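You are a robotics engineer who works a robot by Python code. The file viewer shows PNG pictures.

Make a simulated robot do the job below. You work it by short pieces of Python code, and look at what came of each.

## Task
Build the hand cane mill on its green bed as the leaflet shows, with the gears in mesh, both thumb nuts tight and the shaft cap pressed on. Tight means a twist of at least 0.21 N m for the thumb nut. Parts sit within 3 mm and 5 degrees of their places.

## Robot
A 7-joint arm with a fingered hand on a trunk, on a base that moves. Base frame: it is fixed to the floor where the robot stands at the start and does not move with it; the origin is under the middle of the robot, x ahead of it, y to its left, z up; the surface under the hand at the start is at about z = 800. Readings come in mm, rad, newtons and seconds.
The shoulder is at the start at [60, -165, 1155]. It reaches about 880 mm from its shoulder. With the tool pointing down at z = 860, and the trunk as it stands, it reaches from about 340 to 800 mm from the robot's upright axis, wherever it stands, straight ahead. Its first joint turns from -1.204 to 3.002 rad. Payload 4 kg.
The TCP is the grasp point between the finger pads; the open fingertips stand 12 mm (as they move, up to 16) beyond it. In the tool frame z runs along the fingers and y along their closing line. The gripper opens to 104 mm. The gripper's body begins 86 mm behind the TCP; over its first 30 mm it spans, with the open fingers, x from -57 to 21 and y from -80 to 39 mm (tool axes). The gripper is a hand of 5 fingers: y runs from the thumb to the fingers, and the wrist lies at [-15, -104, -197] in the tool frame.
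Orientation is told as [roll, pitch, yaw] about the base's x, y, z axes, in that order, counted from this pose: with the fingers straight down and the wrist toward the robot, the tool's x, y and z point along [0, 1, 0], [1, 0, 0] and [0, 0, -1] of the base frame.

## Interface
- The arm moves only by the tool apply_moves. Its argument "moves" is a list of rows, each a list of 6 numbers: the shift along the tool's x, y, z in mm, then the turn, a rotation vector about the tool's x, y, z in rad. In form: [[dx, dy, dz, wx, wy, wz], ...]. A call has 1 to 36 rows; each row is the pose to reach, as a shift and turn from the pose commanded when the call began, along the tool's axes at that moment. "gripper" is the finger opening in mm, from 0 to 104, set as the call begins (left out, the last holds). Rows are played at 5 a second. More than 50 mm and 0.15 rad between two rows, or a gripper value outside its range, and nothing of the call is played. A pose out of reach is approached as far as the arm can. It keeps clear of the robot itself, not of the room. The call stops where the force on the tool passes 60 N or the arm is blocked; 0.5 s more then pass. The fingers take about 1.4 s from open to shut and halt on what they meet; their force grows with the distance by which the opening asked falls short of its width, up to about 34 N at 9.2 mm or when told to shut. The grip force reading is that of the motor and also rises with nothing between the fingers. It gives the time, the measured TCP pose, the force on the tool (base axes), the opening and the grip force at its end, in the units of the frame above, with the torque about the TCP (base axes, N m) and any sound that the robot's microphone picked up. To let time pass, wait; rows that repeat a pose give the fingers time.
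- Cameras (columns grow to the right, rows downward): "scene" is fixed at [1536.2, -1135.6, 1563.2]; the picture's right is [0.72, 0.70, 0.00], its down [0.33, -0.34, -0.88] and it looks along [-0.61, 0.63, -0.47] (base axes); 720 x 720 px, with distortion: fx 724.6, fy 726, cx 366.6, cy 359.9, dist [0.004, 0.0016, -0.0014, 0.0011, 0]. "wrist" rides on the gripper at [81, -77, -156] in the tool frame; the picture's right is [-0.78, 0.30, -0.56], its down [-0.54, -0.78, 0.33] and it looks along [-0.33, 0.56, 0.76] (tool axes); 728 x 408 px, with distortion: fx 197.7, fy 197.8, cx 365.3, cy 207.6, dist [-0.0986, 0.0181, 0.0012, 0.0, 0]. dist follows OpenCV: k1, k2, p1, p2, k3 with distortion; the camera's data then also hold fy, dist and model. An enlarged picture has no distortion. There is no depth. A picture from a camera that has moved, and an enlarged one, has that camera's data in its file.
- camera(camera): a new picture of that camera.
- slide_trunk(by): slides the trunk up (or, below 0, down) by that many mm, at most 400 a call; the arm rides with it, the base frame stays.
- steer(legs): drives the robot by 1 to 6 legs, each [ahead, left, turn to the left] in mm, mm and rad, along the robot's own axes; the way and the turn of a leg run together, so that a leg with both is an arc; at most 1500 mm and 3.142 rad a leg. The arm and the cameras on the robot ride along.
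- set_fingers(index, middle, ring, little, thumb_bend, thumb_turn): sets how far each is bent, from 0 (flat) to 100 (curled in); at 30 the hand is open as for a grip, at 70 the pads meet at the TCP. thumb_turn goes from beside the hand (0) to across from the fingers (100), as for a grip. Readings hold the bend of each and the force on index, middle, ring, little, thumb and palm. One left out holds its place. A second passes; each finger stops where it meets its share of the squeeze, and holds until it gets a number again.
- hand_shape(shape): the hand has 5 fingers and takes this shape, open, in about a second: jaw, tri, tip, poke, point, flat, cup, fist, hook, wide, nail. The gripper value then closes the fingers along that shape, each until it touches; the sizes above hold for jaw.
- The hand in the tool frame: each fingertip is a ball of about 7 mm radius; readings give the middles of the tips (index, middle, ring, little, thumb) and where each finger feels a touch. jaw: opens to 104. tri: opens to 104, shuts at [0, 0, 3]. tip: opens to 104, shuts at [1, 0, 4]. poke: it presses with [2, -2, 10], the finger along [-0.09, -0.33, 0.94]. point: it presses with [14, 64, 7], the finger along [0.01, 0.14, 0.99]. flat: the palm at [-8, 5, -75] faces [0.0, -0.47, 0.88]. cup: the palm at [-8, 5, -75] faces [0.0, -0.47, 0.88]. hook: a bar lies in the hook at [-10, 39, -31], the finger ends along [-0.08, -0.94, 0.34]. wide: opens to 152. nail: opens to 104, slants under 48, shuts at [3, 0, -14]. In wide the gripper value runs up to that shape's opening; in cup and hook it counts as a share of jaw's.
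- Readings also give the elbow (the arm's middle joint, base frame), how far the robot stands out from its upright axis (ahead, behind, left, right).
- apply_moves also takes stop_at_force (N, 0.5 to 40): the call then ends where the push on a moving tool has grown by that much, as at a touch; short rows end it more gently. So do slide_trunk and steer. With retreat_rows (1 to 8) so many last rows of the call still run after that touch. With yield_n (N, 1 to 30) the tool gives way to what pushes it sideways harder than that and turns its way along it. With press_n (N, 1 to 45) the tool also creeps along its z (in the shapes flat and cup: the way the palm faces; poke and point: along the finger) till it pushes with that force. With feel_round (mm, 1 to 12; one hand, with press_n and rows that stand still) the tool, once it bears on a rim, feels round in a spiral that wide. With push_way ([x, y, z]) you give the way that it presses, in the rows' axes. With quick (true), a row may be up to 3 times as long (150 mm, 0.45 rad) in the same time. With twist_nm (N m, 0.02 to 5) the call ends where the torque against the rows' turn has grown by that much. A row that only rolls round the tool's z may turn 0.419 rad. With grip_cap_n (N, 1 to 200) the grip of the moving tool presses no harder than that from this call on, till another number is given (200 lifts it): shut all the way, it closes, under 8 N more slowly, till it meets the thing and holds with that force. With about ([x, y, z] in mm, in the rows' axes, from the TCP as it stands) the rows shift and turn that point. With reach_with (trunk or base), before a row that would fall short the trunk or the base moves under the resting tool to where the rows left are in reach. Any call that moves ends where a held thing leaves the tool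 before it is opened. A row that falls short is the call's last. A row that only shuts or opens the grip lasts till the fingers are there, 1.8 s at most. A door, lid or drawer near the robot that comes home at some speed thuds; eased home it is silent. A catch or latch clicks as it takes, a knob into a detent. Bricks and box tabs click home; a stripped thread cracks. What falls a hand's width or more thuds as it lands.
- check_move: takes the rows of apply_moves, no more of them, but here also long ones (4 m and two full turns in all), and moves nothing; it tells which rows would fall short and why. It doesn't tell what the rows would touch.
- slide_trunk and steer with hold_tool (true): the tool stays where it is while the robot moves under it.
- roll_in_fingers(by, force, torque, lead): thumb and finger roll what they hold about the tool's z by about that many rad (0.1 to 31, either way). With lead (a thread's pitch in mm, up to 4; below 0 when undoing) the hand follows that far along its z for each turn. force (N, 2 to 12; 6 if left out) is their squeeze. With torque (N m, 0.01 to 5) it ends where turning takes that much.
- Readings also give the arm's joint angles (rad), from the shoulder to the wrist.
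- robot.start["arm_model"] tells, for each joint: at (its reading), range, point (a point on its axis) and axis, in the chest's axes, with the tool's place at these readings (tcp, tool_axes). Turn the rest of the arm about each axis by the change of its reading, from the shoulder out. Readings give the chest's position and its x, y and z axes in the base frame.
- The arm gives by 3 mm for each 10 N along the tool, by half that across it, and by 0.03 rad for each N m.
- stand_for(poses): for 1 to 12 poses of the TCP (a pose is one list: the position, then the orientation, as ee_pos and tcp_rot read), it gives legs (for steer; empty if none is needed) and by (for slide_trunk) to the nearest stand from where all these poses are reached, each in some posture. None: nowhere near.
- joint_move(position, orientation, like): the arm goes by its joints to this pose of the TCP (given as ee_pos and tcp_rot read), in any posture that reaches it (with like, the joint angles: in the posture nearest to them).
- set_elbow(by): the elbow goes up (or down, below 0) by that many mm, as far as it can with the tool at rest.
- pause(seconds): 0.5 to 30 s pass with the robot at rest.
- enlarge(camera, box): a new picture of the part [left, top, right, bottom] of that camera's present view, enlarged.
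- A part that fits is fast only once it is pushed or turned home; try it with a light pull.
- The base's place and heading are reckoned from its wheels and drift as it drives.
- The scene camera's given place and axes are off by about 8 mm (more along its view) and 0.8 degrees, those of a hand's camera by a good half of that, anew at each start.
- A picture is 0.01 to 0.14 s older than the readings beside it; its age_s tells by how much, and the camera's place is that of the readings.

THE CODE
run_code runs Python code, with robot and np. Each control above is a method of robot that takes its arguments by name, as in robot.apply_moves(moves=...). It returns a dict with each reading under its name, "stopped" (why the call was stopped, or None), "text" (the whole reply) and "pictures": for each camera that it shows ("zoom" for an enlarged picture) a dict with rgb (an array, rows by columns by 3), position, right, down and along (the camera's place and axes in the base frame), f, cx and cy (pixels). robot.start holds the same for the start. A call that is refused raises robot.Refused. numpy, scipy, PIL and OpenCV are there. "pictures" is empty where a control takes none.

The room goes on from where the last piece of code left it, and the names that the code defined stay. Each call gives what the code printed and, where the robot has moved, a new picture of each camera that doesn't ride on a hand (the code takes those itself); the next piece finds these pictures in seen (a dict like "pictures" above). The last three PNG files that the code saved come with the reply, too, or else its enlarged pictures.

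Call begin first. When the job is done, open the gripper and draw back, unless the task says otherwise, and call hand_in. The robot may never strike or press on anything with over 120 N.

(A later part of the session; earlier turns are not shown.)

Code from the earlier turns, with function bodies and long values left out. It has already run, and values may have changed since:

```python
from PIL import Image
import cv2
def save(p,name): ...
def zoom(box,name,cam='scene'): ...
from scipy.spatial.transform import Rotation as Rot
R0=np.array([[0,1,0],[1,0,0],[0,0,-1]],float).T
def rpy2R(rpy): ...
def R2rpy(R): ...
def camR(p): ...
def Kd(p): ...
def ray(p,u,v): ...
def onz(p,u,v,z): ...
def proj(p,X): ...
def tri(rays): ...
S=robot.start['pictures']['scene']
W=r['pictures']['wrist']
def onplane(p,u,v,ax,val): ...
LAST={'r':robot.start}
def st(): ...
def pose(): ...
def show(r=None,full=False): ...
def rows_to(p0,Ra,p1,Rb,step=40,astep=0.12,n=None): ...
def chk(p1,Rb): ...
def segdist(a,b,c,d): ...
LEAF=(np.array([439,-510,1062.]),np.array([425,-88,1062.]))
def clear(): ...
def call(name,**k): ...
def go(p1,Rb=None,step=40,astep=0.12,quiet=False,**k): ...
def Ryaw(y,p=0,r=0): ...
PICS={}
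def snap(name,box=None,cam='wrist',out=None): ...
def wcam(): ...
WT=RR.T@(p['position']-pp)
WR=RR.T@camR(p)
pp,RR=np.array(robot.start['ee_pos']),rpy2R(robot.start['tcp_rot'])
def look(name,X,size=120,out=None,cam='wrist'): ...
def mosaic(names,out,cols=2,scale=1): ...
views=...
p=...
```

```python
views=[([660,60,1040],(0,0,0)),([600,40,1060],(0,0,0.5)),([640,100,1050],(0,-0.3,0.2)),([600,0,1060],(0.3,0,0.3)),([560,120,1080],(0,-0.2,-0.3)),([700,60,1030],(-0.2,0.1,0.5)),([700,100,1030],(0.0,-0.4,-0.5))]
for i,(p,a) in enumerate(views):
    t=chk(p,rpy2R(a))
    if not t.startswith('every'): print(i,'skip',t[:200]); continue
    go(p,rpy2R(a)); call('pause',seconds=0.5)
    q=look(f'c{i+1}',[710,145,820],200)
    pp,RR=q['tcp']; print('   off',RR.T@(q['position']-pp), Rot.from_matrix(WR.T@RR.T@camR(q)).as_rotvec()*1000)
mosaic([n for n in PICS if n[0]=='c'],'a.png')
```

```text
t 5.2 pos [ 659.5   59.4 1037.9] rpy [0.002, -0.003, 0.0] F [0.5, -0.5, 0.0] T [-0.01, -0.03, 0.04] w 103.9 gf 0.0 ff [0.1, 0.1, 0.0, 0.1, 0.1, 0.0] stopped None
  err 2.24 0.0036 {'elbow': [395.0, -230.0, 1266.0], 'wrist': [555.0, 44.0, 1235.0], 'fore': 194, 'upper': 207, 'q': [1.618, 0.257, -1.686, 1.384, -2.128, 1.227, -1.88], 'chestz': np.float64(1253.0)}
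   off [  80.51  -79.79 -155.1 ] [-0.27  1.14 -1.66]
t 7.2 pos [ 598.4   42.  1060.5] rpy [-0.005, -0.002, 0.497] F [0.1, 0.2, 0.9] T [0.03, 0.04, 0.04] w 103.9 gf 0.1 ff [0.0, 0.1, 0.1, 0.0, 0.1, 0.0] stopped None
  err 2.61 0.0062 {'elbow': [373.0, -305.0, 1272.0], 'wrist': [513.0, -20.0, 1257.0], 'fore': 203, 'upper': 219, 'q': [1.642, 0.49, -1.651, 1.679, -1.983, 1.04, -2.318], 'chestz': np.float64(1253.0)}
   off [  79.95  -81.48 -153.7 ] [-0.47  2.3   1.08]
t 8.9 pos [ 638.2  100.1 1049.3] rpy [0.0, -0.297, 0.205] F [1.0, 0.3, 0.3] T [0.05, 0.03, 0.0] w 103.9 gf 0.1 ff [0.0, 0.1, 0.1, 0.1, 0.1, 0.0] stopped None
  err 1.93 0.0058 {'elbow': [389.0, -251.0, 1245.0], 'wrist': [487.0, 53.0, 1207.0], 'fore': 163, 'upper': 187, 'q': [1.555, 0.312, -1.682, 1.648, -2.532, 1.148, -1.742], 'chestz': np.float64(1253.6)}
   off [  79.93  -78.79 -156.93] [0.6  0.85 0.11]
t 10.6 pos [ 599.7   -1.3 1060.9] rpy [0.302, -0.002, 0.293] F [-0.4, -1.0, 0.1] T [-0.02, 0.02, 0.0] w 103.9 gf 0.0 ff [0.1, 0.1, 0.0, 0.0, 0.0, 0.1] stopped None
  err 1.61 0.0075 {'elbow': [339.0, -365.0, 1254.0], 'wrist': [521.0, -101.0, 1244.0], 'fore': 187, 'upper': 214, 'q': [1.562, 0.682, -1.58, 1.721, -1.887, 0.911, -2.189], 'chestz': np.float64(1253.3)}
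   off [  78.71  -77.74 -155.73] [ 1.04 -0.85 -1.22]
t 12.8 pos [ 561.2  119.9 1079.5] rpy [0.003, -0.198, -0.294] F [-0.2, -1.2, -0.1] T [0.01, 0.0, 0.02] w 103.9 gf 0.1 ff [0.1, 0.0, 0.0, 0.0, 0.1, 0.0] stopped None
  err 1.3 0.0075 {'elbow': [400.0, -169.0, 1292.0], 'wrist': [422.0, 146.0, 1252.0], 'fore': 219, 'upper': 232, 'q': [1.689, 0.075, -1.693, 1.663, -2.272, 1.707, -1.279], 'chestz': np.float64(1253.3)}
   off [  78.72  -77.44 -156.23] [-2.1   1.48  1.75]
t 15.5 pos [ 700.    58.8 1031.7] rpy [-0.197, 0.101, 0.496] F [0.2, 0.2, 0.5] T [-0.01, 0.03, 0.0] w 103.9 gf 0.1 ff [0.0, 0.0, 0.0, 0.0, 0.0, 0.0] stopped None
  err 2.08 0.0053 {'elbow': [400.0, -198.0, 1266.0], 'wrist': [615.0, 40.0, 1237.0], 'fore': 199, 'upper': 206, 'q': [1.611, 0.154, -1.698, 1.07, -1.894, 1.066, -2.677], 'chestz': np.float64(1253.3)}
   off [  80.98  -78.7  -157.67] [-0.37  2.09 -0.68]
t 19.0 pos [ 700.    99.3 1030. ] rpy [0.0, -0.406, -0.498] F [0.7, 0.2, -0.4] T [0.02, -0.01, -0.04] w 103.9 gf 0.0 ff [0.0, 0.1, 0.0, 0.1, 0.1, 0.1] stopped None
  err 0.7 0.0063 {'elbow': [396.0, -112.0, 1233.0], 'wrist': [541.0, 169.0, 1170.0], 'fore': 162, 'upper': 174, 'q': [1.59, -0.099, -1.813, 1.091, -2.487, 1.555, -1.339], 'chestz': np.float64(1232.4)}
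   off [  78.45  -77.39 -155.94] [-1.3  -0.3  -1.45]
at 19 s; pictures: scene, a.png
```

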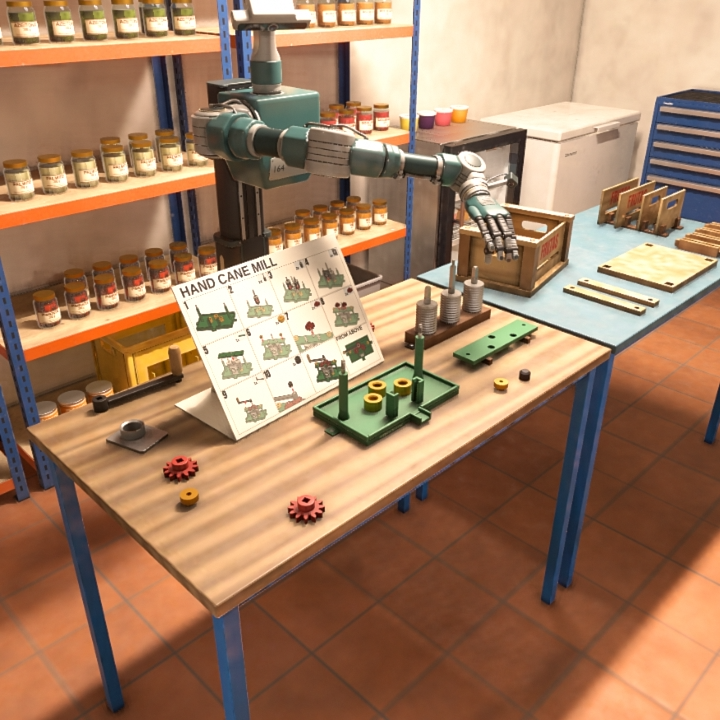

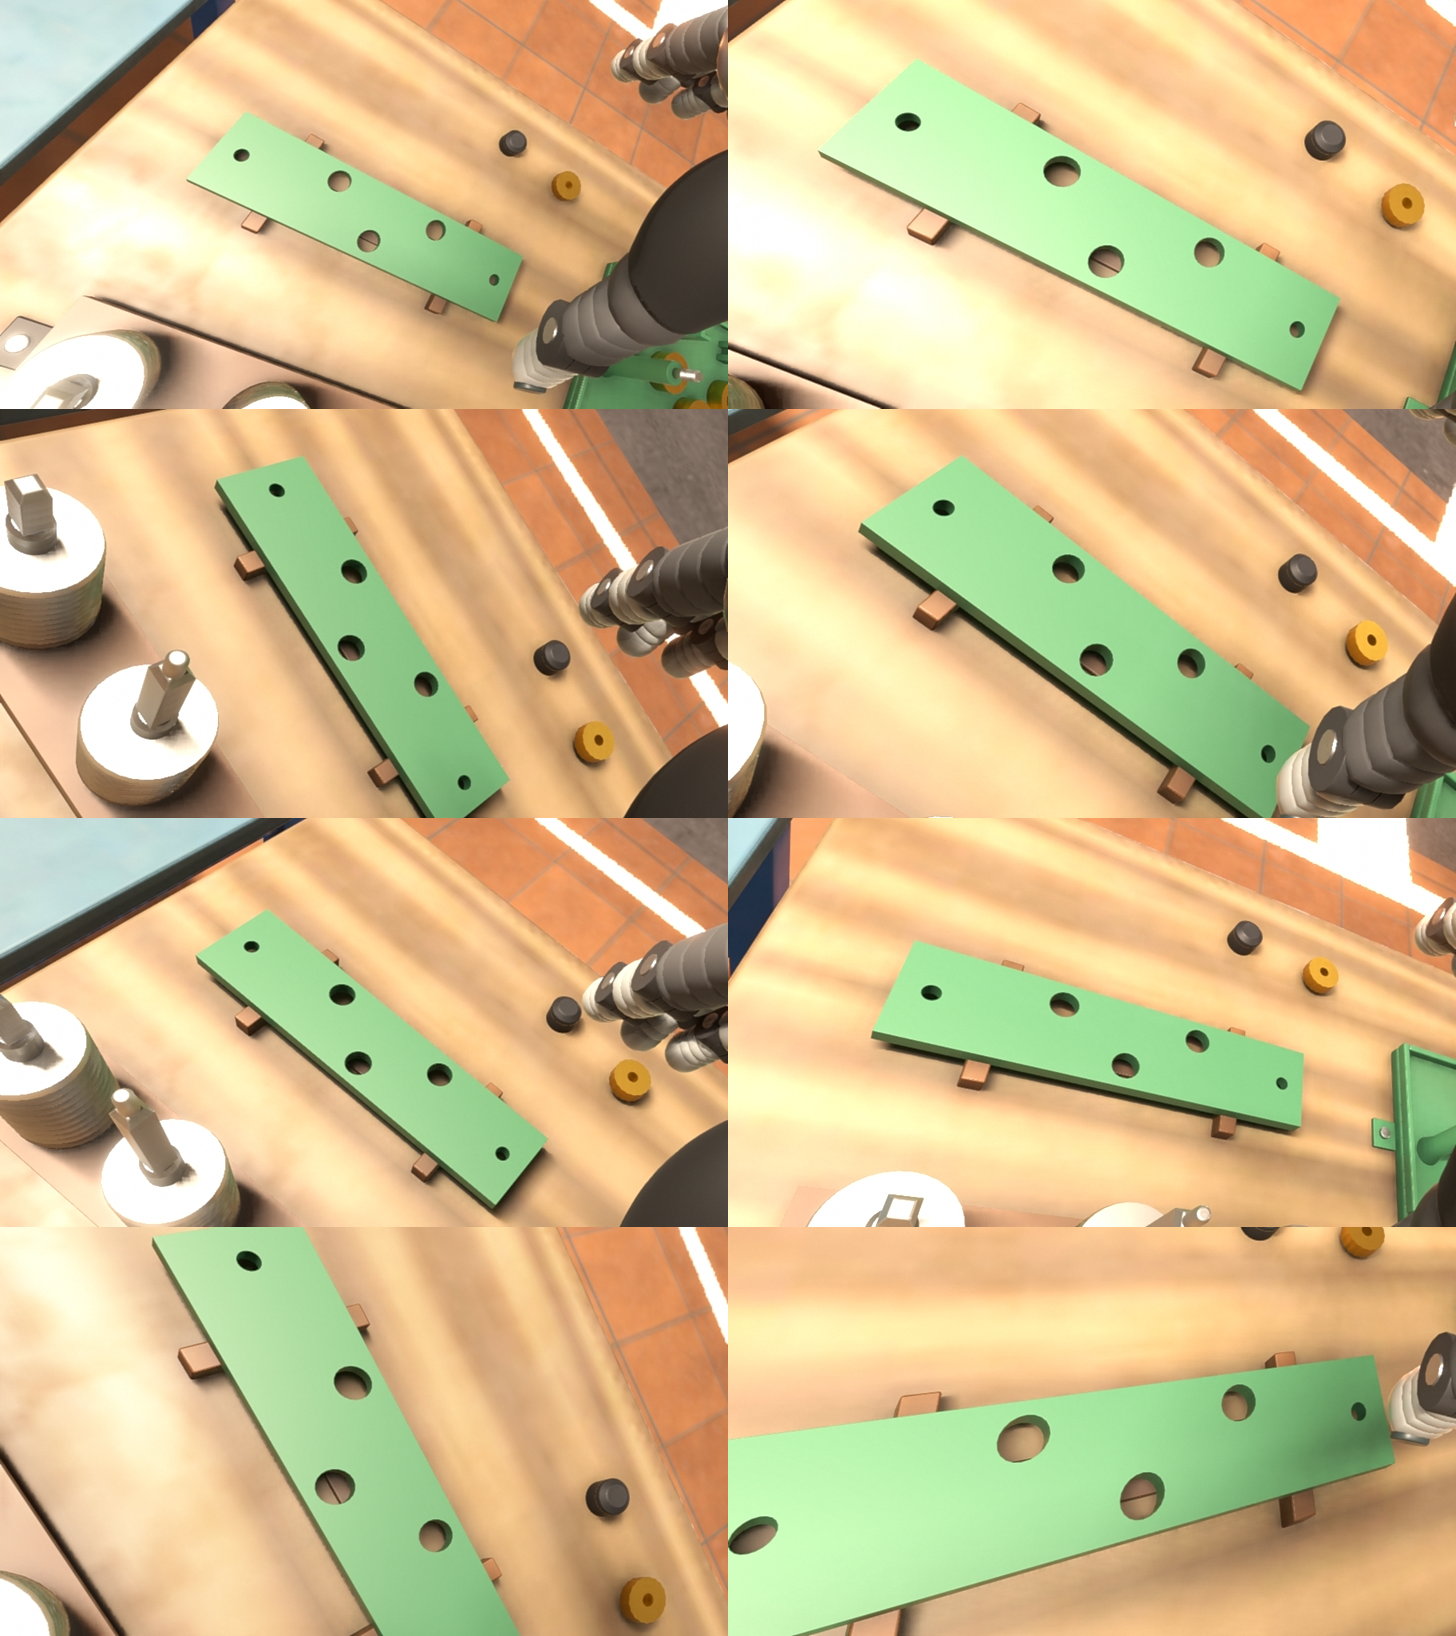

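```python
from scipy.optimize import least_squares
def holes(p):
    im=p['rgb'].astype(float); 
    g=im[...,1]-np.maximum(im[...,0],im[...,2]*0.9)
    m=((g>18)&(im[...,1]>105)).astype(np.uint8)
    cs,h=cv2.findContours(m,cv2.RETR_CCOMP,cv2.CHAIN_APPROX_NONE)
    out=[]
    big=max(range(len(cs)),key=lambda i:cv2.contourArea(cs[i]))
    for i,c in enumerate(cs):
        if h[0][i][3]==big and cv2.contourArea(c)>40:
            e=cv2.fitEllipse(c); out.append((e[0][0],e[0][1],e[1][0],e[1][1]))
    return out
H0=np.array([[715,250,822],[724,186,822],[696,146,822],[720,104,822],[700,40,822]],float)
obs=[]
for n in [k for k in PICS if k[0]=='c']:
    p=PICS[n]; hs=holes(p); 
    pr=proj(p,H0)
    for hh in hs:
        d=np.linalg.norm(pr-np.array(hh[:2]),axis=1); j=d.argmin()
        obs.append((n,j,hh[0],hh[1]))
    print(n,[(o[1],round(o[2],1),round(o[3],1)) for o in obs if o[0]==n])
def campose(p,x,mode):
    if mode=='cam': Rc=camR(p); t=np.array(p['position'])
    else:
        pp,RR=p['tcp']; Rc=RR@WR; t=pp+RR@np.array([81,-77,-156.])
    U,_,Vt=np.linalg.svd(Rc); Rc=U@Vt
    return t+Rc@x[:3], Rc@Rot.from_rotvec(x[3:6]/1000).as_matrix()
def res(x,mode):
    X=x[6:].reshape(-1,3); out=[]
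    for n,j,u,v in obs:
        p=PICS[n]; t,Rc=campose(p,x,mode); c=Rc.T@(X[j]-t)
        out+= [(c[0]-(u-p['cx'])/p['f']*c[2]),(c[1]-(v-p['cy'])/p['f']*c[2])]
    return np.r_[out,x[:3]*0.02,x[3:6]*0.01]
for mode in ['cam','tcp']:
    s=least_squares(res,np.r_[np.zeros(6),H0.ravel()],args=(mode,))
    print(mode,s.x[:6],np.sqrt(np.mean(s.fun[:-6]**2))); print(s.x[6:].reshape(-1,3))
    print(np.sqrt(np.diag(np.linalg.inv(s.jac.T@s.jac)))[:9]*np.sqrt(np.mean(s.fun[:-6]**2)))
```

```text
c0 [(np.int64(4), 493.8, 279.5), (np.int64(2), 368.1, 240.9), (np.int64(3), 435.1, 229.9), (np.int64(1), 339.1, 181.1), (np.int64(0), 241.1, 154.9)]
c1 [(np.int64(4), 568.5, 329.0), (np.int64(2), 377.5, 261.4), (np.int64(3), 480.3, 252.1), (np.int64(1), 333.5, 171.3), (np.int64(0), 179.5, 121.6)]
c2 [(np.int64(4), 463.9, 373.1), (np.int64(3), 425.6, 274.9), (np.int64(2), 350.7, 238.5), (np.int64(1), 353.5, 162.1), (np.int64(0), 276.4, 80.9)]
c3 [(np.int64(4), 539.7, 344.4), (np.int64(3), 462.7, 254.0), (np.int64(2), 367.7, 250.5), (np.int64(1), 339.9, 159.6), (np.int64(0), 215.0, 98.5)]
c4 [(np.int64(4), 501.9, 335.1), (np.int64(3), 439.0, 256.4), (np.int64(2), 357.7, 244.9), (np.int64(1), 341.8, 176.4), (np.int64(0), 251.1, 128.2)]
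c5 [(np.int64(4), 553.3, 265.1), (np.int64(2), 396.8, 247.3), (np.int64(3), 468.7, 223.1), (np.int64(1), 335.7, 186.5), (np.int64(0), 202.9, 174.4)]
c6 [(np.int64(3), 435.0, 308.4), (np.int64(2), 334.4, 259.7), (np.int64(1), 352.2, 155.7), (np.int64(0), 248.5, 33.5)]
c7 [(np.int64(2), 413.6, 268.9), (np.int64(1), 293.9, 212.2), (np.int64(4), 630.1, 184.2), (np.int64(3), 509.9, 175.6)]
cam [ -2.8   -0.54   5.36  -0.2    1.89 -23.65] 0.4156965853762972
[[688.13 236.95 825.5 ]
 [703.54 172.31 825.75]
 [674.5  129.66 826.06]
 [704.57  87.78 826.4 ]
 [690.62  22.67 827.33]]
[0.8  0.94 0.52 1.88 1.83 2.14 0.48 0.49 0.82]
tcp [ 0.17  0.06  7.05 -4.41 -3.88 -6.93] 0.6821571034511834
[[692.79 239.44 824.39]
 [707.51 174.31 823.84]
 [677.64 131.78 824.16]
 [707.37  89.34 823.89]
 [692.81  24.12 823.91]]
[1.31 1.55 0.85 3.06 2.99 3.53 0.8  0.81 1.36]
at 19 s; pictures: none, as the robot has not moved
```

```python
go([660,60,1040],R0)
log=[]
for i in range(8):
    r=call('apply_moves',moves=[[0,0,-4,0,0,0],[0,0,0,0,0,0],[0,0,0,0,0,0]] if i%2==0 else [[4,0,0,0,0,0],[0,0,0,0,0,0],[0,0,0,0,0,0]])
    q=look(f'n{i}',[695,130,825],200)
    hs=holes(q); hs=np.array(sorted([h[:2] for h in hs]))
    nn=(hs-[q['cx'],q['cy']])/q['f']*380
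    print(r['ee_pos'],r['tcp_rot'],q['position'],np.round(q['along'],4).tolist(),nn.mean(0),r['joint angles'],r['chest position'])
```

```text
t 21.1 pos [ 660.6   60.7 1039.6] rpy [0.001, 0.003, 0.002] F [-0.7, -0.5, -0.3] T [0.01, 0.01, -0.04] w 103.9 gf 0.1 ff [0.0, 0.1, 0.0, 0.0, 0.0, 0.1] stopped None
  err 1.0 0.0037 {'elbow': [392.0, -232.0, 1253.0], 'wrist': [557.0, 45.0, 1237.0], 'fore': 186, 'upper': 194, 'q': [1.637, 0.255, -1.653, 1.375, -2.1, 1.258, -1.916], 'chestz': np.float64(1231.5)}
[659.8, 60.1, 1039.7] [0.001, 0.001, 0.0] [ 580.   140.3 1195.9] [0.5567, -0.3335, -0.7608] [-188.37   40.31] [1.637, 0.257, -1.653, 1.379, -2.101, 1.26, -1.913] [4.5, -1.7, 1231.5]
[659.7, 60.4, 1040.9] [0.001, 0.001, 0.0] [ 579.6  140.3 1196.4] [0.5568, -0.3333, -0.7608] [-188.06   40.26] [1.639, 0.257, -1.653, 1.379, -2.101, 1.262, -1.913] [4.4, -1.9, 1231.5]
[659.1, 60.9, 1040.8] [0.001, 0.001, 0.0] [ 579.7  140.9 1197.8] [0.5561, -0.3322, -0.7619] [-187.4    41.06] [1.641, 0.255, -1.653, 1.377, -2.1, 1.262, -1.913] [4.4, -1.7, 1231.5]
[660.5, 60.0, 1039.3] [0.001, 0.001, 0.0] [ 580.8  140.  1196.1] [0.556, -0.3327, -0.7617] [-200.32   40.54] [1.639, 0.255, -1.653, 1.379, -2.101, 1.26, -1.911] [4.4, -2.0, 1231.5]
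[660.3, 60.5, 1039.5] [0.001, 0.001, 0.0] [ 581.3  140.9 1195.8] [0.5565, -0.3331, -0.7611] [-186.81   40.95] [1.637, 0.253, -1.655, 1.375, -2.101, 1.26, -1.911] [4.5, -1.6, 1231.5]
[660.5, 61.2, 1040.1] [0.001, 0.001, 0.0] [ 582.   139.4 1195.8] [0.5562, -0.3321, -0.7618] [-187.37   40.98] [1.639, 0.255, -1.653, 1.377, -2.1, 1.26, -1.913] [4.4, -1.9, 1231.5]
[661.1, 61.7, 1039.8] [0.001, 0.001, 0.0] [ 581.3  141.6 1196.6] [0.5554, -0.333, -0.762] [-187.3    40.82] [1.639, 0.255, -1.655, 1.375, -2.101, 1.26, -1.913] [4.5, -1.6, 1231.5]
[658.9, 60.5, 1040.3] [0.001, 0.001, 0.0] [ 580.8  140.5 1195.6] [0.5574, -0.3323, -0.7608] [-187.9    39.99] [1.639, 0.257, -1.655, 1.381, -2.101, 1.26, -1.911] [4.5, -1.9, 1231.5]
at 28 s; pictures: scene, 079_zoom.png, 081_zoom.png, 083_zoom.png
```

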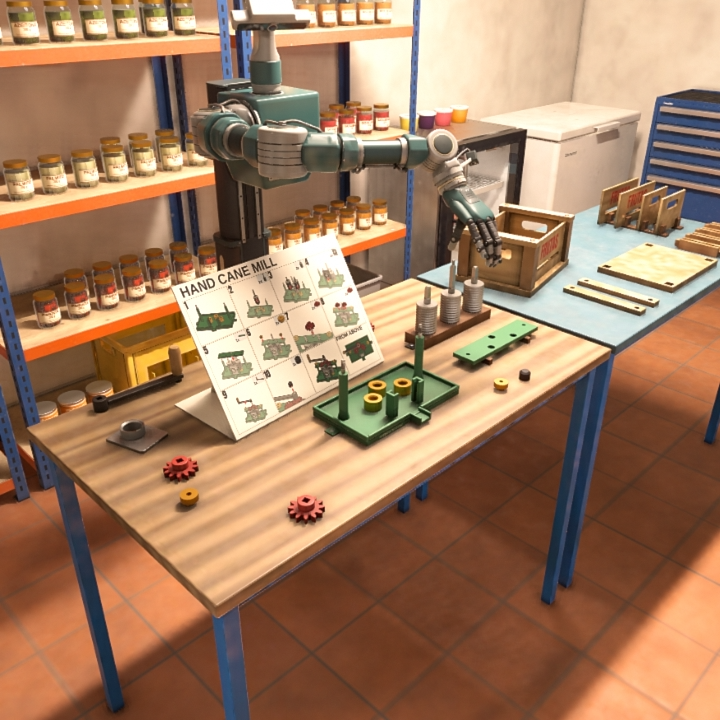

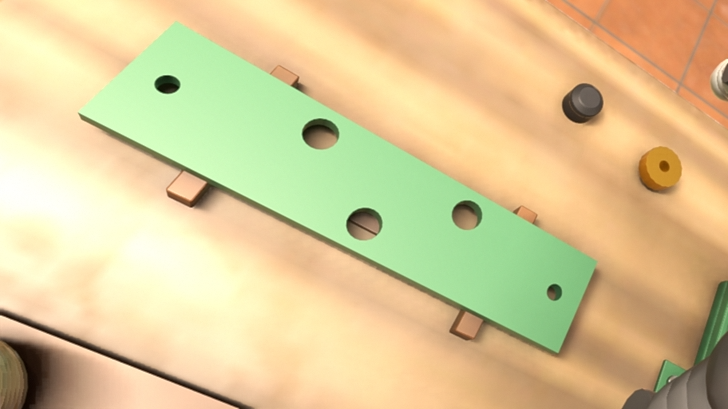

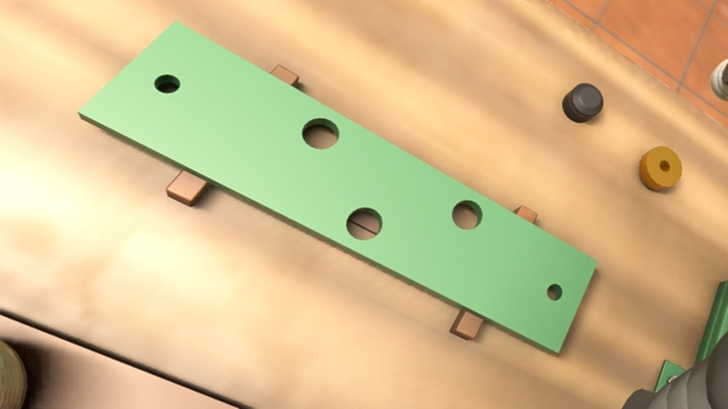

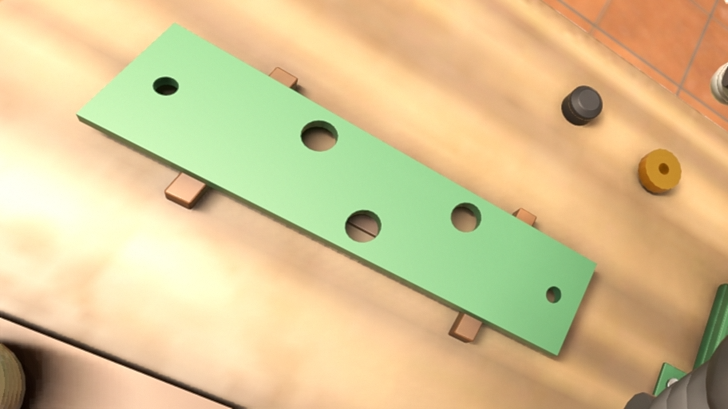

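```python
def ortho(M):
    U,_,Vt=np.linalg.svd(M); return U@Vt
# mean nominal mount
Ts=[];Rs=[]
for n,p in PICS.items():
    if p['cam']=='wrist':
        pp,RR=p['tcp']; Ts.append(RR.T@(p['position']-pp)); Rs.append(RR.T@camR(p))
WR=ortho(np.mean(Rs,0)); WT=np.mean(Ts,0); print(WT,np.round(WR,4).tolist())
def campose(p,x,mode='avg'):
    pp,RR=p['tcp']; R1=RR@WR; t1=pp+RR@np.array([81,-77,-156.])
    R2=ortho(camR(p)); t2=np.array(p['position'])
    a={'avg':0.5,'cam':1,'tcp':0}[mode]
    Rc=ortho((1-a)*R1+a*R2); t=(1-a)*t1+a*t2
    return t+Rc@x[:3], Rc@Rot.from_rotvec(x[3:6]/1000).as_matrix()
def res2(x,mode):
    X=x[6:].reshape(-1,3)
    return np.r_[res(x,mode),(X[:,2]-X[:,2].mean())*3]
for mode in ['cam','tcp','avg']:
    s=least_squares(res2,np.r_[np.zeros(6),H0.ravel()],args=(mode,))
    print(mode,s.x[:6],np.sqrt(np.mean(s.fun[:-11]**2))); print(s.x[6:].reshape(-1,3))
call('hand_shape',shape='tri'); 
r=call('apply_moves',moves=[[0]*6]*3,gripper=10); print(r['fingertips'],r['width'])
p=snap('f1',[300,170,460,260],out='a.png')
call('hand_shape',shape='tip'); 
r=call('apply_moves',moves=[[0]*6]*3,gripper=10); print(r['fingertips'],r['width'])
p=snap('f2',[270,180,470,292],out='b.png')
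p=look('f2s',pose()[0]+[0,0,30],110,'c.png',cam='scene')
```

```text
[  80.04  -79.16 -155.8 ] [[-0.7759, -0.5354, -0.3336], [0.2961, -0.776, 0.5569], [-0.557, 0.3333, 0.7607]]
cam [ -2.61  -0.03   5.42   0.73   1.53 -22.04] 0.4253199214481054
[[688.08 236.89 826.17]
 [703.51 172.35 826.18]
 [674.54 129.75 826.19]
 [704.69  87.82 826.2 ]
 [691.    22.46 826.23]]
tcp [ 0.16 -0.    7.06 -4.47 -4.61 -6.3 ] 0.6827901701952036
[[692.89 239.5  824.07]
 [707.41 174.28 824.05]
 [677.67 131.76 824.06]
 [707.31  89.35 824.05]
 [692.78  24.14 824.05]]
avg [ -1.26   0.     6.25  -1.82  -1.48 -14.16] 0.25095053780434134
[[690.48 238.18 825.13]
 [705.46 173.31 825.12]
 [676.11 130.74 825.13]
 [706.    88.58 825.13]
 [691.89  23.3  825.15]]
[[9.2, 12.0, 3.8], [-8.7, 11.9, 3.7], [-25.0, -6.7, -55.3], [-36.6, -8.6, -61.7], [-0.6, -13.7, 3.5]] 10.5
[[0.5, 11.5, 4.0], [-8.9, -4.1, -46.7], [-25.0, -6.7, -55.3], [-36.6, -8.6, -61.7], [-0.2, -11.8, 3.5]] 9.0
at 35 s; pictures: scene, a.png, b.png, c.png
```

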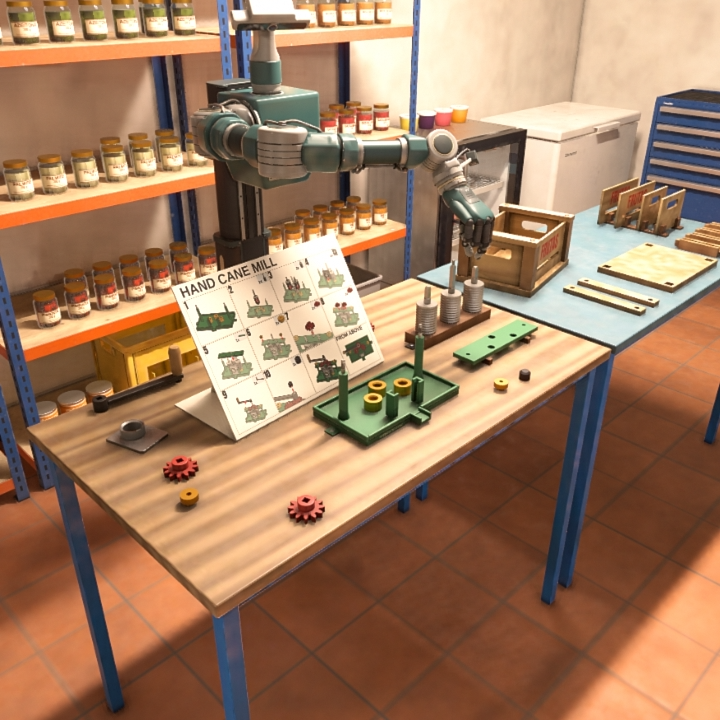

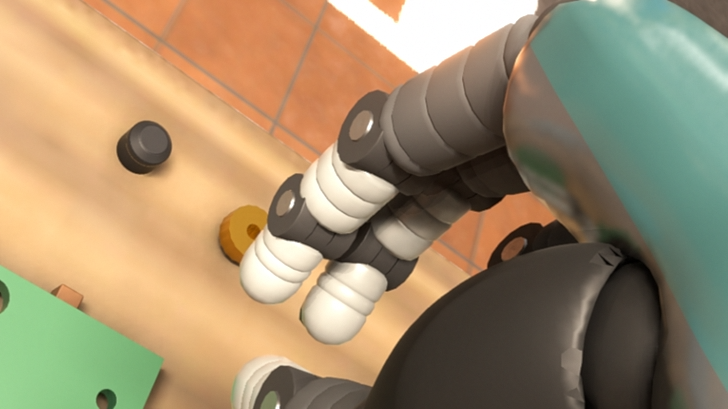

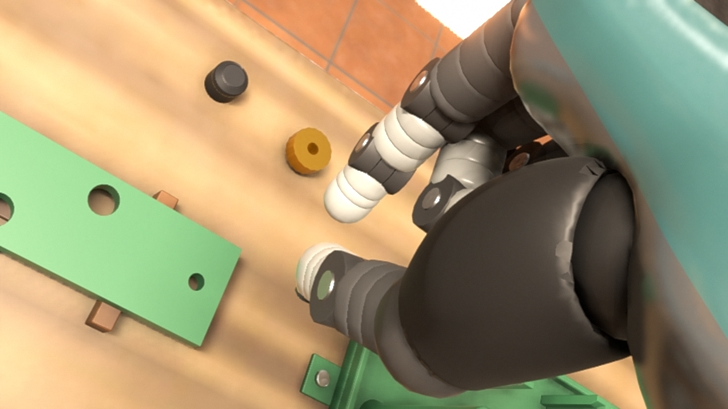

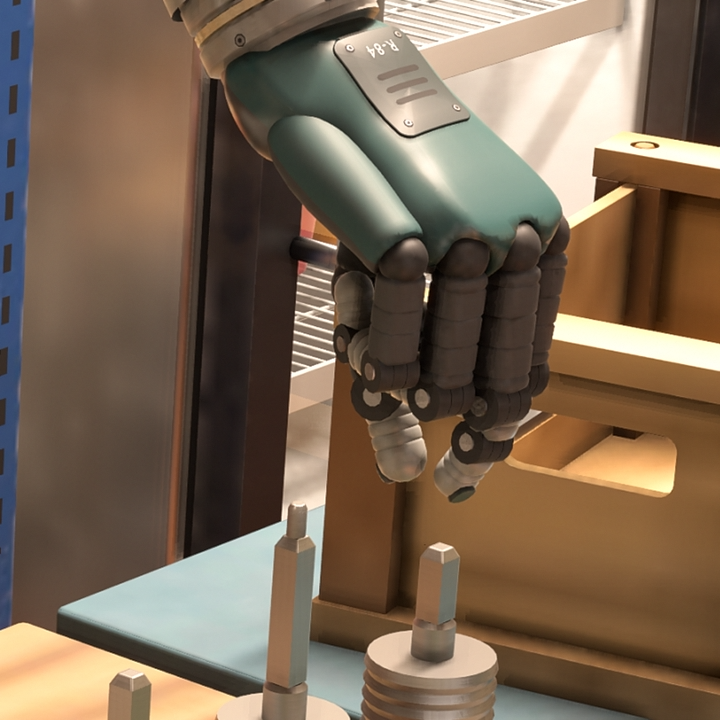

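```python
XC=s.x[:6].copy()
def mount(x): return np.array([81,-77,-156.])+WR@x[:3], WR@Rot.from_rotvec(x[3:6]/1000).as_matrix()
def projtool(p,Pt,x):
    t,Rm=mount(x); c=(np.atleast_2d(Pt)-t)@Rm
    return np.c_[p['cx']+p['f']*c[:,0]/c[:,2],p['cy']+p['f']*c[:,1]/c[:,2]], p['f']/c[:,2]
ims=[]
for n in ['f1','f2']:
    p=PICS[n]; im=p['rgb'].copy(); tips=np.array(p['state']['fingertips'])
    for x,col in [(np.zeros(6),(255,0,0)),(XC,(0,0,255))]:
        uv,sc=projtool(p,tips,x)
        for (u,v),k in zip(uv,sc): cv2.circle(im,(int(u*16),int(v*16)),int(7*k*16),col,1,cv2.LINE_AA,4)
        print(uv[[0,1,4]].tolist())
    ims.append(im)
mosaic(ims,'a.png',cols=1,scale=1.6)
```

```text
[[264.33967684098394, 272.066155394186], [325.6814737049133, 310.939592661336], [263.2037929958196, 397.39932942677274]]
[[268.94265845394335, 273.4216034851283], [331.5227284884927, 314.3262892710676], [266.2382241432532, 403.25693003090794]]
[[344.32331495629916, 197.15450566869208], [482.5914976684288, 225.99797940235516], [321.5176638951829, 272.3268560265979]]
[[348.4049117742024, 199.06209422850162], [493.41331114360366, 232.14916119761702], [324.0380374026325, 276.69647380102583]]
at 35 s; pictures: a.png
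```

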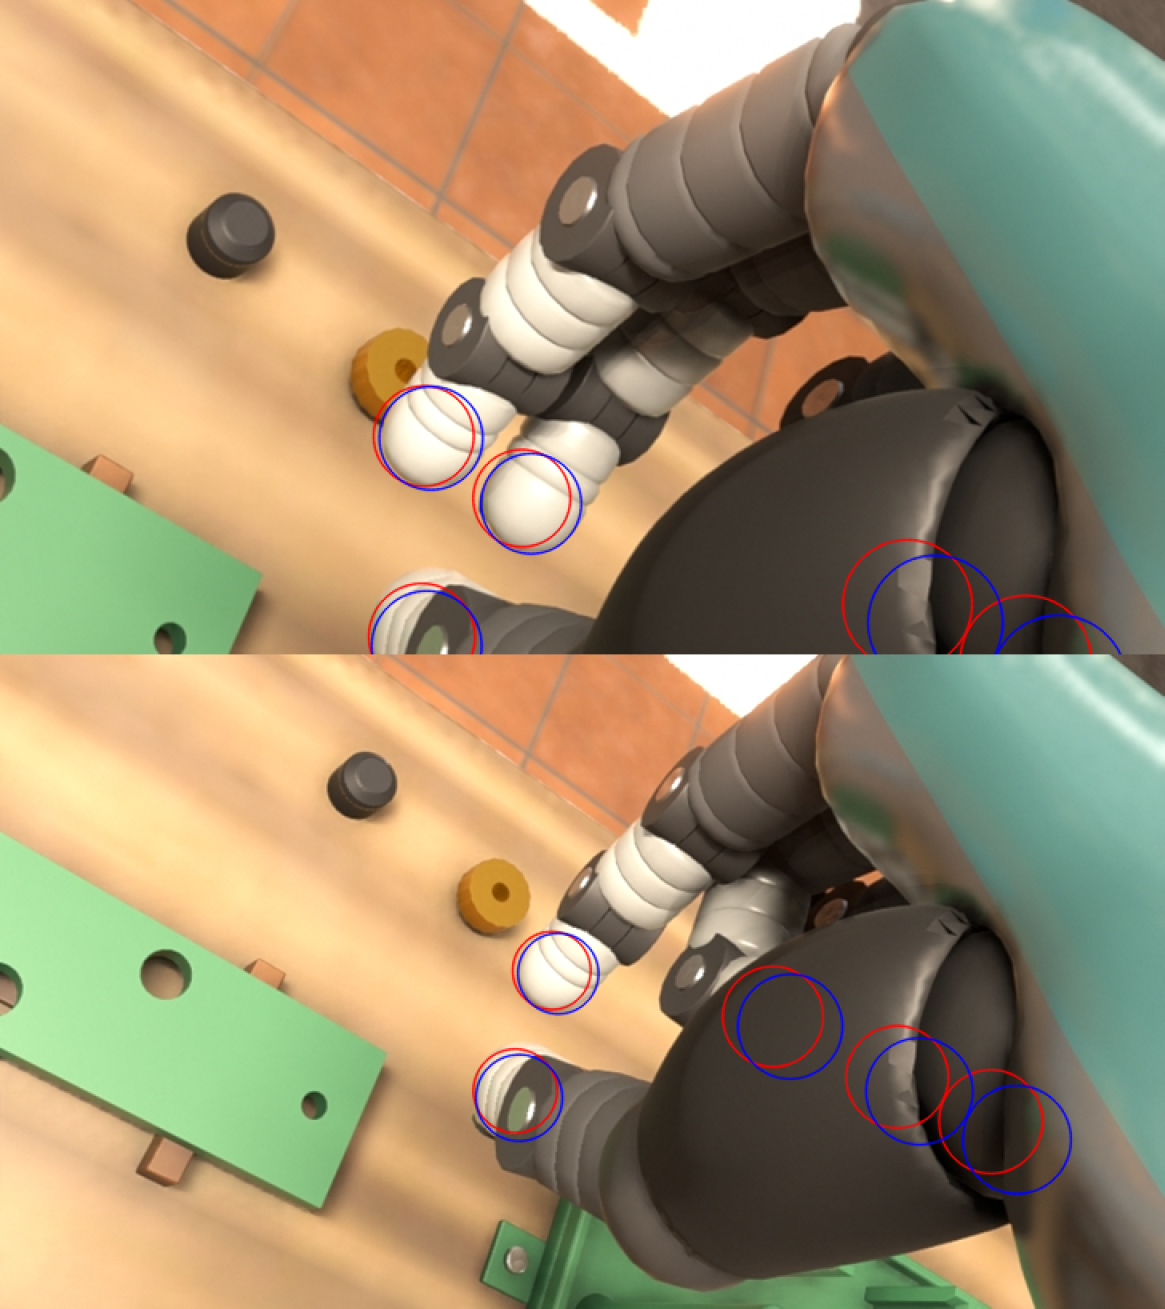

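```python
def fix(p):
    if p['cam']!='wrist': return fixS(p)
    q=dict(p); t,Rc=campose(p,XC,'avg'); q['position']=t; q['right'],q['down'],q['along']=Rc.T; return q
XS=np.zeros(6)
def fixS(p,x=None):
    x=XS if x is None else x
    q=dict(p); Rc=ortho(camR(p)); q['position']=np.array(p['position'])+Rc@x[:3]; q['right'],q['down'],q['along']=(Rc@Rot.from_rotvec(x[3:6]/1000).as_matrix()).T; return q
def wcam():
    p,R=pose(); w=dict(W); t,Rm=mount(XC)
    w['position']=p+R@t; w['right'],w['down'],w['along']=(R@Rm).T
    return w
go([660,0,1100],R0,quiet=True)
views=[([660,-240,1060],(0,0,0)),([690,-300,1020],(0,0.15,0.3)),([690,-330,1010],(0.3,0.0,-0.3)),([700,-230,1000],(-0.2,0.2,0.6)),([690,-280,1030],(0.0,-0.1,-0.7)),([640,-330,1060],(0.2,0,0.9))]
for i,(p,a) in enumerate(views):
    t=chk(p,rpy2R(a))
    if not t.startswith('every'): print(i,'skip',t[:200]); continue
    go(p,rpy2R(a)); 
    if clear()['fore']<110: break
    call('pause',seconds=0.5)
    q=look(f'b{i+1}',[690,-215,860],260)
mosaic([n for n in PICS if n[0]=='b' and n!='b0'],'a.png')
```

```text
t 37.8 pos [ 663.4 -240.8 1062. ] rpy [0.001, 0.001, 0.0] F [-0.2, -0.5, -0.3] T [-0.01, 0.0, -0.01] w 9.2 gf 0.0 ff [0.1, 0.0, 0.1, 0.0, 0.0, 0.0] stopped None
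  err 4.02 0.0014 {'elbow': [284.0, -419.0, 1240.0], 'wrist': [560.0, -256.0, 1259.0], 'fore': 188, 'upper': 234, 'q': [1.614, 0.913, -1.548, 1.532, -1.95, 1.112, -2.44], 'chestz': np.float64(1231.8)}
1 skip would fall short: row 9, 10 (row 9: joint 7 at its end (1 is at the shoulder); short by 9.0 mm and 0.035 rad; another posture of the arm reaches the last pose; with reach_with the robot looks for a pl
t 39.6 pos [ 690.9 -328.5 1009.3] rpy [0.298, 0.002, -0.296] F [0.9, 0.7, 0.2] T [-0.02, 0.0, 0.02] w 9.2 gf 0.0 ff [0.0, 0.0, 0.0, 0.1, 0.0, 0.1] stopped None
  err 1.88 0.0049 {'elbow': [256.0, -443.0, 1208.0], 'wrist': [571.0, -367.0, 1193.0], 'fore': 138, 'upper': 232, 'q': [1.447, 1.009, -1.484, 1.321, -1.836, 0.857, -2.353], 'chestz': np.float64(1231.3)}
3 skip would fall short: row 7, 8, 9, 10 (row 7: joint 7 at its end (1 is at the shoulder); short by 5.0 mm and 0.052 rad; another posture of the arm reaches the last pose; with reach_with the robot looks fo
t 41.5 pos [ 688.7 -278.9 1029.1] rpy [0.003, -0.103, -0.703] F [0.1, -0.8, 0.6] T [0.02, 0.03, -0.01] w 9.2 gf 0.0 ff [0.1, 0.0, 0.0, 0.0, 0.0, 0.1] stopped None
  err 1.93 0.005 {'elbow': [318.0, -386.0, 1237.0], 'wrist': [584.0, -211.0, 1214.0], 'fore': 165, 'upper': 210, 'q': [1.632, 0.778, -1.684, 1.445, -2.269, 1.381, -1.674], 'chestz': np.float64(1222.8)}
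5 skip would fall short: row 7, 8, 9, 10 (row 7: joint 7 at its end (1 is at the shoulder); short by 10.0 mm and 0.209 rad; another posture of the arm reaches the last pose; with reach_with the robot looks f
at 42 s; pictures: scene, a.png
```

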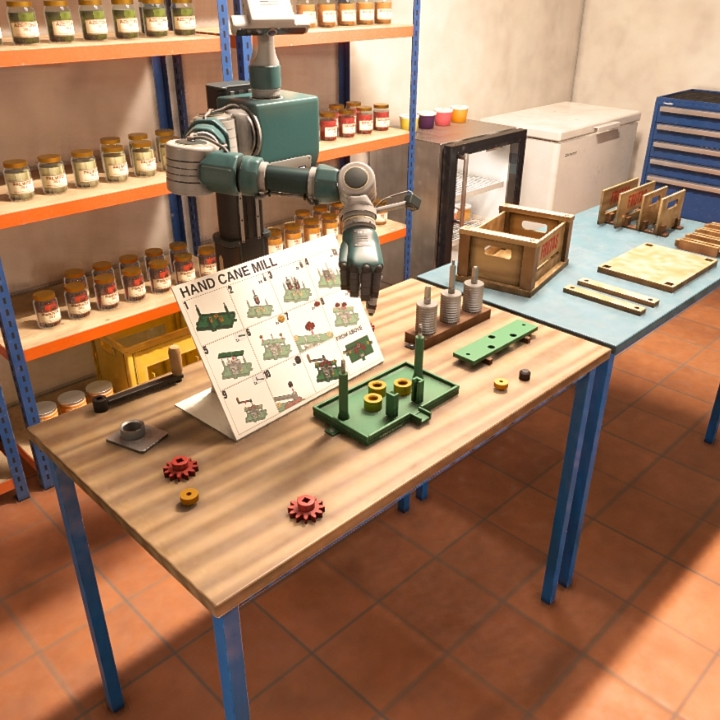

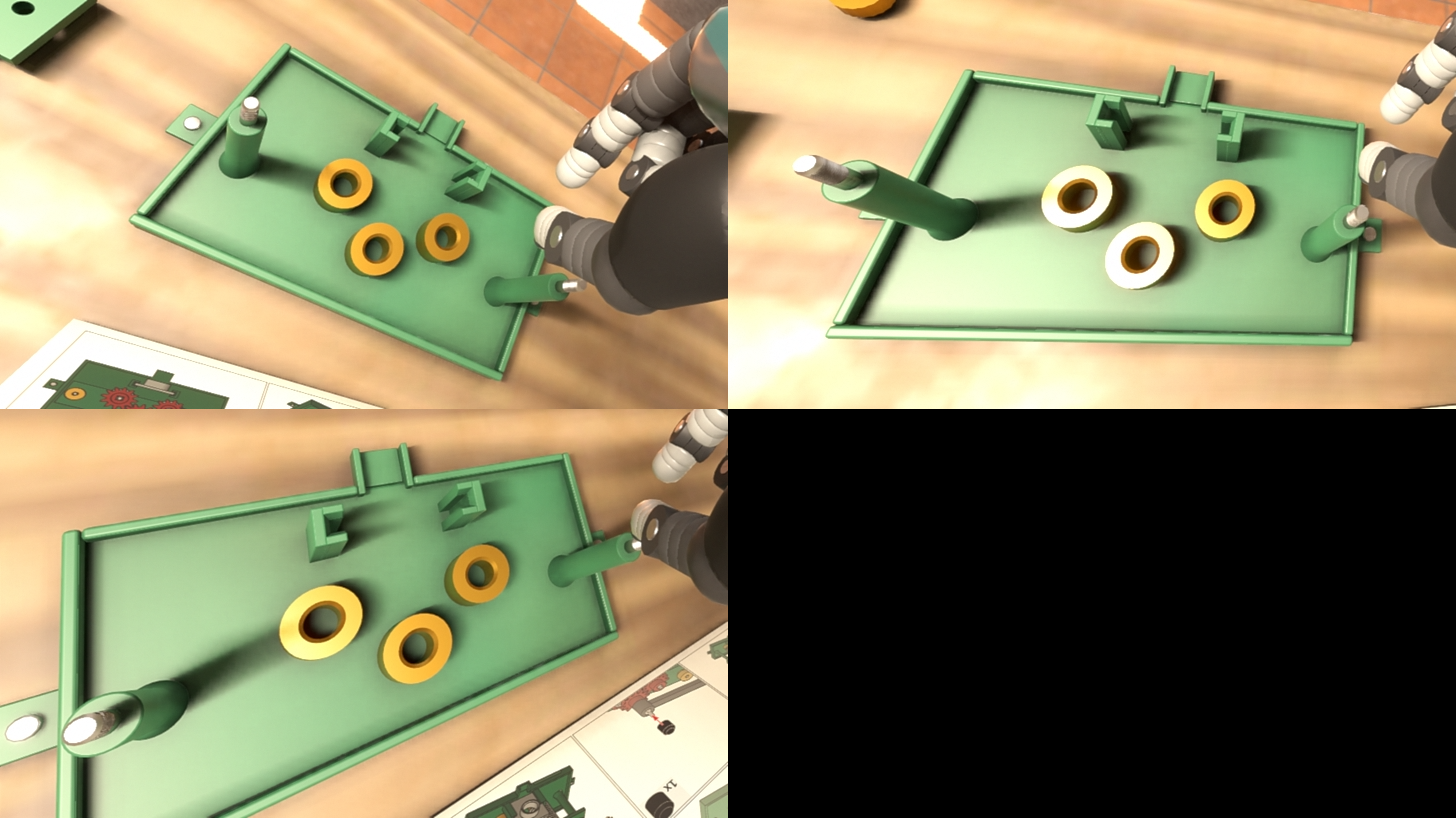

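```python
from scipy.ndimage import map_coordinates, gaussian_filter
def topview(p,c,half=40,res=6,grid=10,fixed=False):
    # image: up = +x, left = +y
    q=p if fixed else fix(p); n=int(2*half*res)
    a=(np.arange(n)-(n-1)/2)/res
    X=np.stack([c[0]-a[:,None]+0*a[None],c[1]-a[None]+0*a[:,None],np.full((n,n),float(c[2]))],-1)
    cc=(X-np.array(q['position']))@ortho(camR(q))
    mu=(q['cx']+q['f']*cc[...,0]/cc[...,2]).astype(np.float32); mv=(q['cy']+q['f']*cc[...,1]/cc[...,2]).astype(np.float32)
    im=cv2.remap(p['rgb'],mu,mv,cv2.INTER_CUBIC)
    if grid:
        ov=im.copy()
        for g in np.arange(np.ceil((c[0]-half)/grid),np.floor((c[0]+half)/grid)+1)*grid:
            v=int(round((c[0]-g)*res+(n-1)/2)); cv2.line(ov,(0,v),(n,v),(0,0,255),1); cv2.putText(im,str(int(g)),(0,v-2),0,0.35,(0,0,255),1)
        for g in np.arange(np.ceil((c[1]-half)/grid),np.floor((c[1]+half)/grid)+1)*grid:
            u=int(round((c[1]-g)*res+(n-1)/2)); cv2.line(ov,(u,0),(u,n),(0,0,255),1); cv2.putText(im,str(int(g)),(u+1,10),0,0.35,(0,0,255),1)
        im=cv2.addWeighted(im,0.7,ov,0.3,0)
    return im
def sample(q,X):
    cc=(X-np.array(q['position']))@ortho(camR(q))
    u=q['cx']+q['f']*cc[...,0]/cc[...,2]; v=q['cy']+q['f']*cc[...,1]/cc[...,2]
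    im=q['rgb'].astype(float)
    return np.stack([map_coordinates(im[...,k],[v,u],order=1,mode='nearest') for k in range(3)],-1),u,v
def circfit(p,c,r,win=3,angs=None,fixr=False,fixed=False,its=(1,0.6,0.35)):
    q=p if fixed else fix(p); c=np.array(c,float)
    th=np.linspace(0,2*np.pi,120,endpoint=False) if angs is None else np.radians(np.array(angs,float))
    D=np.c_[np.cos(th),np.sin(th),0*th]
    for k in its:
        rr=r+np.linspace(-win*k,win*k,61)
        I,_,_=sample(q,c+D[:,None]*rr[None,:,None])
        I=gaussian_filter(I,(0,0.25/(rr[1]-rr[0]),0),mode='nearest')
        G=np.linalg.norm(np.gradient(I,axis=1),axis=2); j=G.argmax(1)
        P=c[:2]+D[:,:2]*rr[j][:,None]
        f=lambda x:np.linalg.norm(P-x[:2],axis=1)-(r if fixr else x[2])
        s=least_squares(f,[c[0],c[1],r],loss='cauchy',f_scale=0.2)
        c[:2]=s.x[:2]; r=r if fixr else s.x[2]
    return c,r,float(np.mean(np.abs(s.fun)<0.3))
ims=[topview(PICS[n],[690,-215,832],70,3.5,20) for n in ['b1','b3','b5']]
mosaic(ims,'a.png',cols=3)
for uvs in [[(343,183),(348,196),(321,212)],[(376,248),(411,255),(416,238)],[(444,236),(497,208),(480,164)],[(251,103),(78,163),(81,320)],[(570,286),(629,214),(637,136)]]:
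    print(tri([ray(fix(PICS[n]),*uv) for n,uv in zip(['b1','b3','b5'],uvs)]))
```

```text
(array([ 688.46, -185.2 ,  831.61]), [0.36459875725949825, 0.11454246562344837, 0.26050651209980646])
(array([ 659.01, -228.17,  831.09]), [0.8913968697640724, 0.39793852785924616, 0.8441935691179968])
(array([ 689.44, -271.  ,  829.03]), [0.19660263475466522, 0.3344133839496528, 0.3872433863432006])
(array([ 673.75, -120.94,  936.2 ]), [0.5731208313716243, 0.21273649061480768, 0.7315368219428539])
(array([ 675.49, -337.79,  918.39]), [1.5167109905993796, 1.7959521672217384, 2.696495765487142])
at 42 s; pictures: a.png
```

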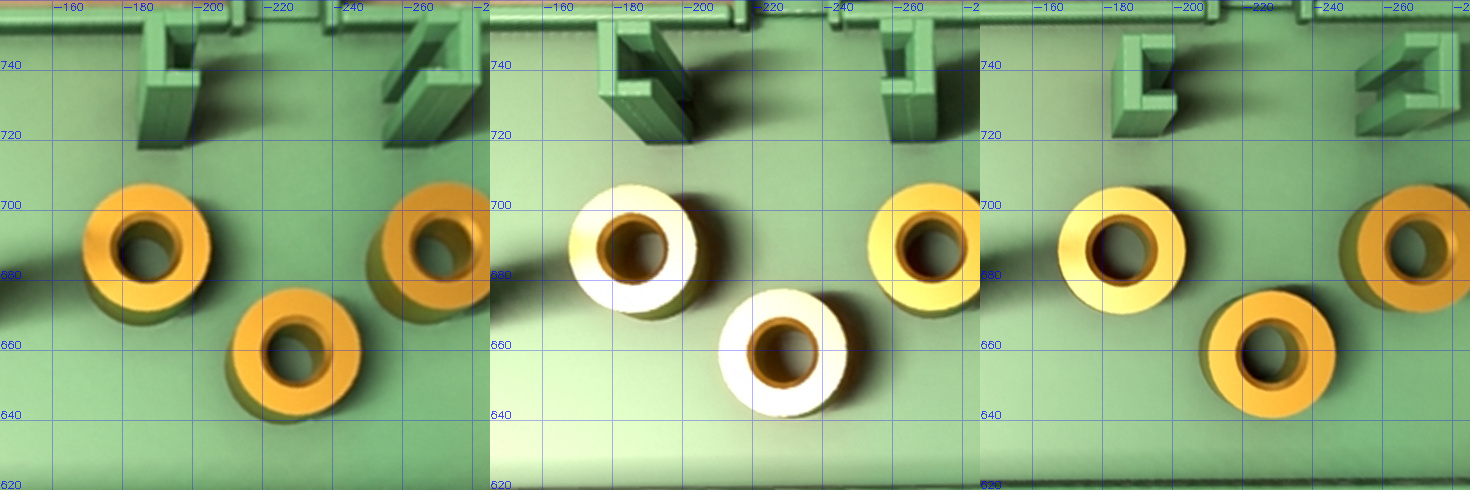

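```python
B0=np.array([[689,-186,832],[659,-228.5,832],[689.5,-271,832]],float)
obsB=[]
for n in ['b1','b3','b5']:
    for j in range(3):
        c,r_,q=circfit(PICS[n],B0[j],18,2.5); uv=proj(fix(PICS[n]),c)[0]
        print(n,j,c,round(r_,2),q); obsB.append((n,5+j,*uv))
obs_all=obs+obsB
for n in ['n0','n1','n2','n4','n5']:
    p=PICS[n]; pr=proj(fix(p),s.x[6:].reshape(-1,3)[:5])
    for hh in holes(p):
        d=np.linalg.norm(pr-np.array(hh[:2]),axis=1); obs_all.append((n,d.argmin(),hh[0],hh[1]))
names=sorted({o[0] for o in obs_all})
def resBA(x):
    xc=x[:6]; X=x[6:30].reshape(-1,3); dp=x[30:].reshape(-1,6); out=[]
    cams={}
    for k,n in enumerate(names):
        t,Rc=campose(PICS[n],xc,'avg'); cams[n]=(t+dp[k,:3],Rc@Rot.from_rotvec(dp[k,3:]/1000).as_matrix())
    for n,j,u,v in obs_all:
        p=PICS[n]; t,Rc=cams[n]; c=Rc.T@(X[j]-t)
        out+= [(c[0]-(u-p['cx'])/p['f']*c[2])/0.12,(c[1]-(v-p['cy'])/p['f']*c[2])/0.12]
    ft=[]
    uv,sc=projtool(PICS['f1'],np.array(PICS['f1']['state']['fingertips'])[:2],xc); ft+=list(((uv-[[268.5,273],[331,314.5]])/sc[:,None]/0.5).ravel())
    return np.r_[out,ft,xc[:3]/4,xc[3:]/8,(dp[:,:3]/0.5).ravel(),(dp[:,3:]/0.7).ravel(),(X[:5,2]-X[:5,2].mean())/0.1,(X[5:,2]-X[5:,2].mean())/0.1]
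sb=least_squares(resBA,np.r_[XC,s.x[6:],B0.ravel(),np.zeros(6*len(names))])
print(sb.x[:6],np.sqrt(np.mean(sb.fun**2))); XP=sb.x[6:30].reshape(-1,3); print(XP); print(np.sqrt(np.diag(np.linalg.inv(sb.jac.T@sb.jac)))[:12]); print(sb.x[30:].reshape(-1,6))
```

```text
b1 0 [ 689.21 -186.85  832.  ] 18.16 1.0
b1 1 [ 659.56 -229.79  832.  ] 18.15 1.0
b1 2 [ 689.76 -272.35  832.  ] 18.14 1.0
b3 0 [ 688.87 -185.72  832.  ] 18.24 1.0
b3 1 [ 659.17 -228.61  832.  ] 18.28 0.9916666666666667
b3 2 [ 689.4  -271.24  832.  ] 18.21 1.0
b5 0 [ 688.42 -185.53  832.  ] 18.13 1.0
b5 1 [ 658.7  -228.43  832.  ] 18.14 1.0
b5 2 [ 688.88 -270.97  832.  ] 18.11 1.0
[ -1.23   0.     6.27  -1.7   -0.86 -10.84] 0.4457454554128428
[[ 691.38  238.4   825.34]
 [ 706.08  173.42  825.3 ]
 [ 676.54  130.98  825.33]
 [ 706.29   88.77  825.31]
 [ 691.93   23.58  825.35]
 [ 689.16 -185.96  833.85]
 [ 659.49 -228.56  833.86]
 [ 689.42 -271.01  833.85]]
[0.52 0.5  1.17 1.75 1.86 2.63 0.89 0.74 0.98 0.73 0.6  0.98]
[[-0.08  0.42 -0.07  0.06 -0.29  0.15]
 [-0.03  0.04 -0.08 -0.02 -0.04 -0.03]
 [ 0.11 -0.46  0.16  0.18  0.29 -0.06]
 [ 0.13 -0.22 -0.03 -0.02  0.13  0.15]
 [-0.14  0.14  0.16 -0.22 -0.05  0.42]
 [-0.26 -0.23 -0.29 -0.29 -0.19 -0.47]
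 [ 0.32 -0.25 -0.06 -0.07  0.33  0.19]
 [-0.09  0.19  0.   -0.01 -0.1   0.25]
 [-0.02 -0.    0.17  0.06 -0.1   0.09]
 [ 0.3  -0.01 -0.29 -0.08  0.17  0.13]
 [-0.17 -0.32 -0.68 -0.59  0.18  0.35]
 [ 0.18 -0.15  0.27  0.38  0.15 -0.53]
 [ 0.03 -0.16  0.17  0.28  0.11 -0.62]
 [ 0.66 -0.07  0.03  0.56  0.25 -0.29]
 [-0.36  0.59  0.02 -0.01 -0.49  0.04]
 [-0.6   0.48  0.53 -0.19 -0.41  0.16]]
at 42 s; pictures: none, as the robot has not moved
```

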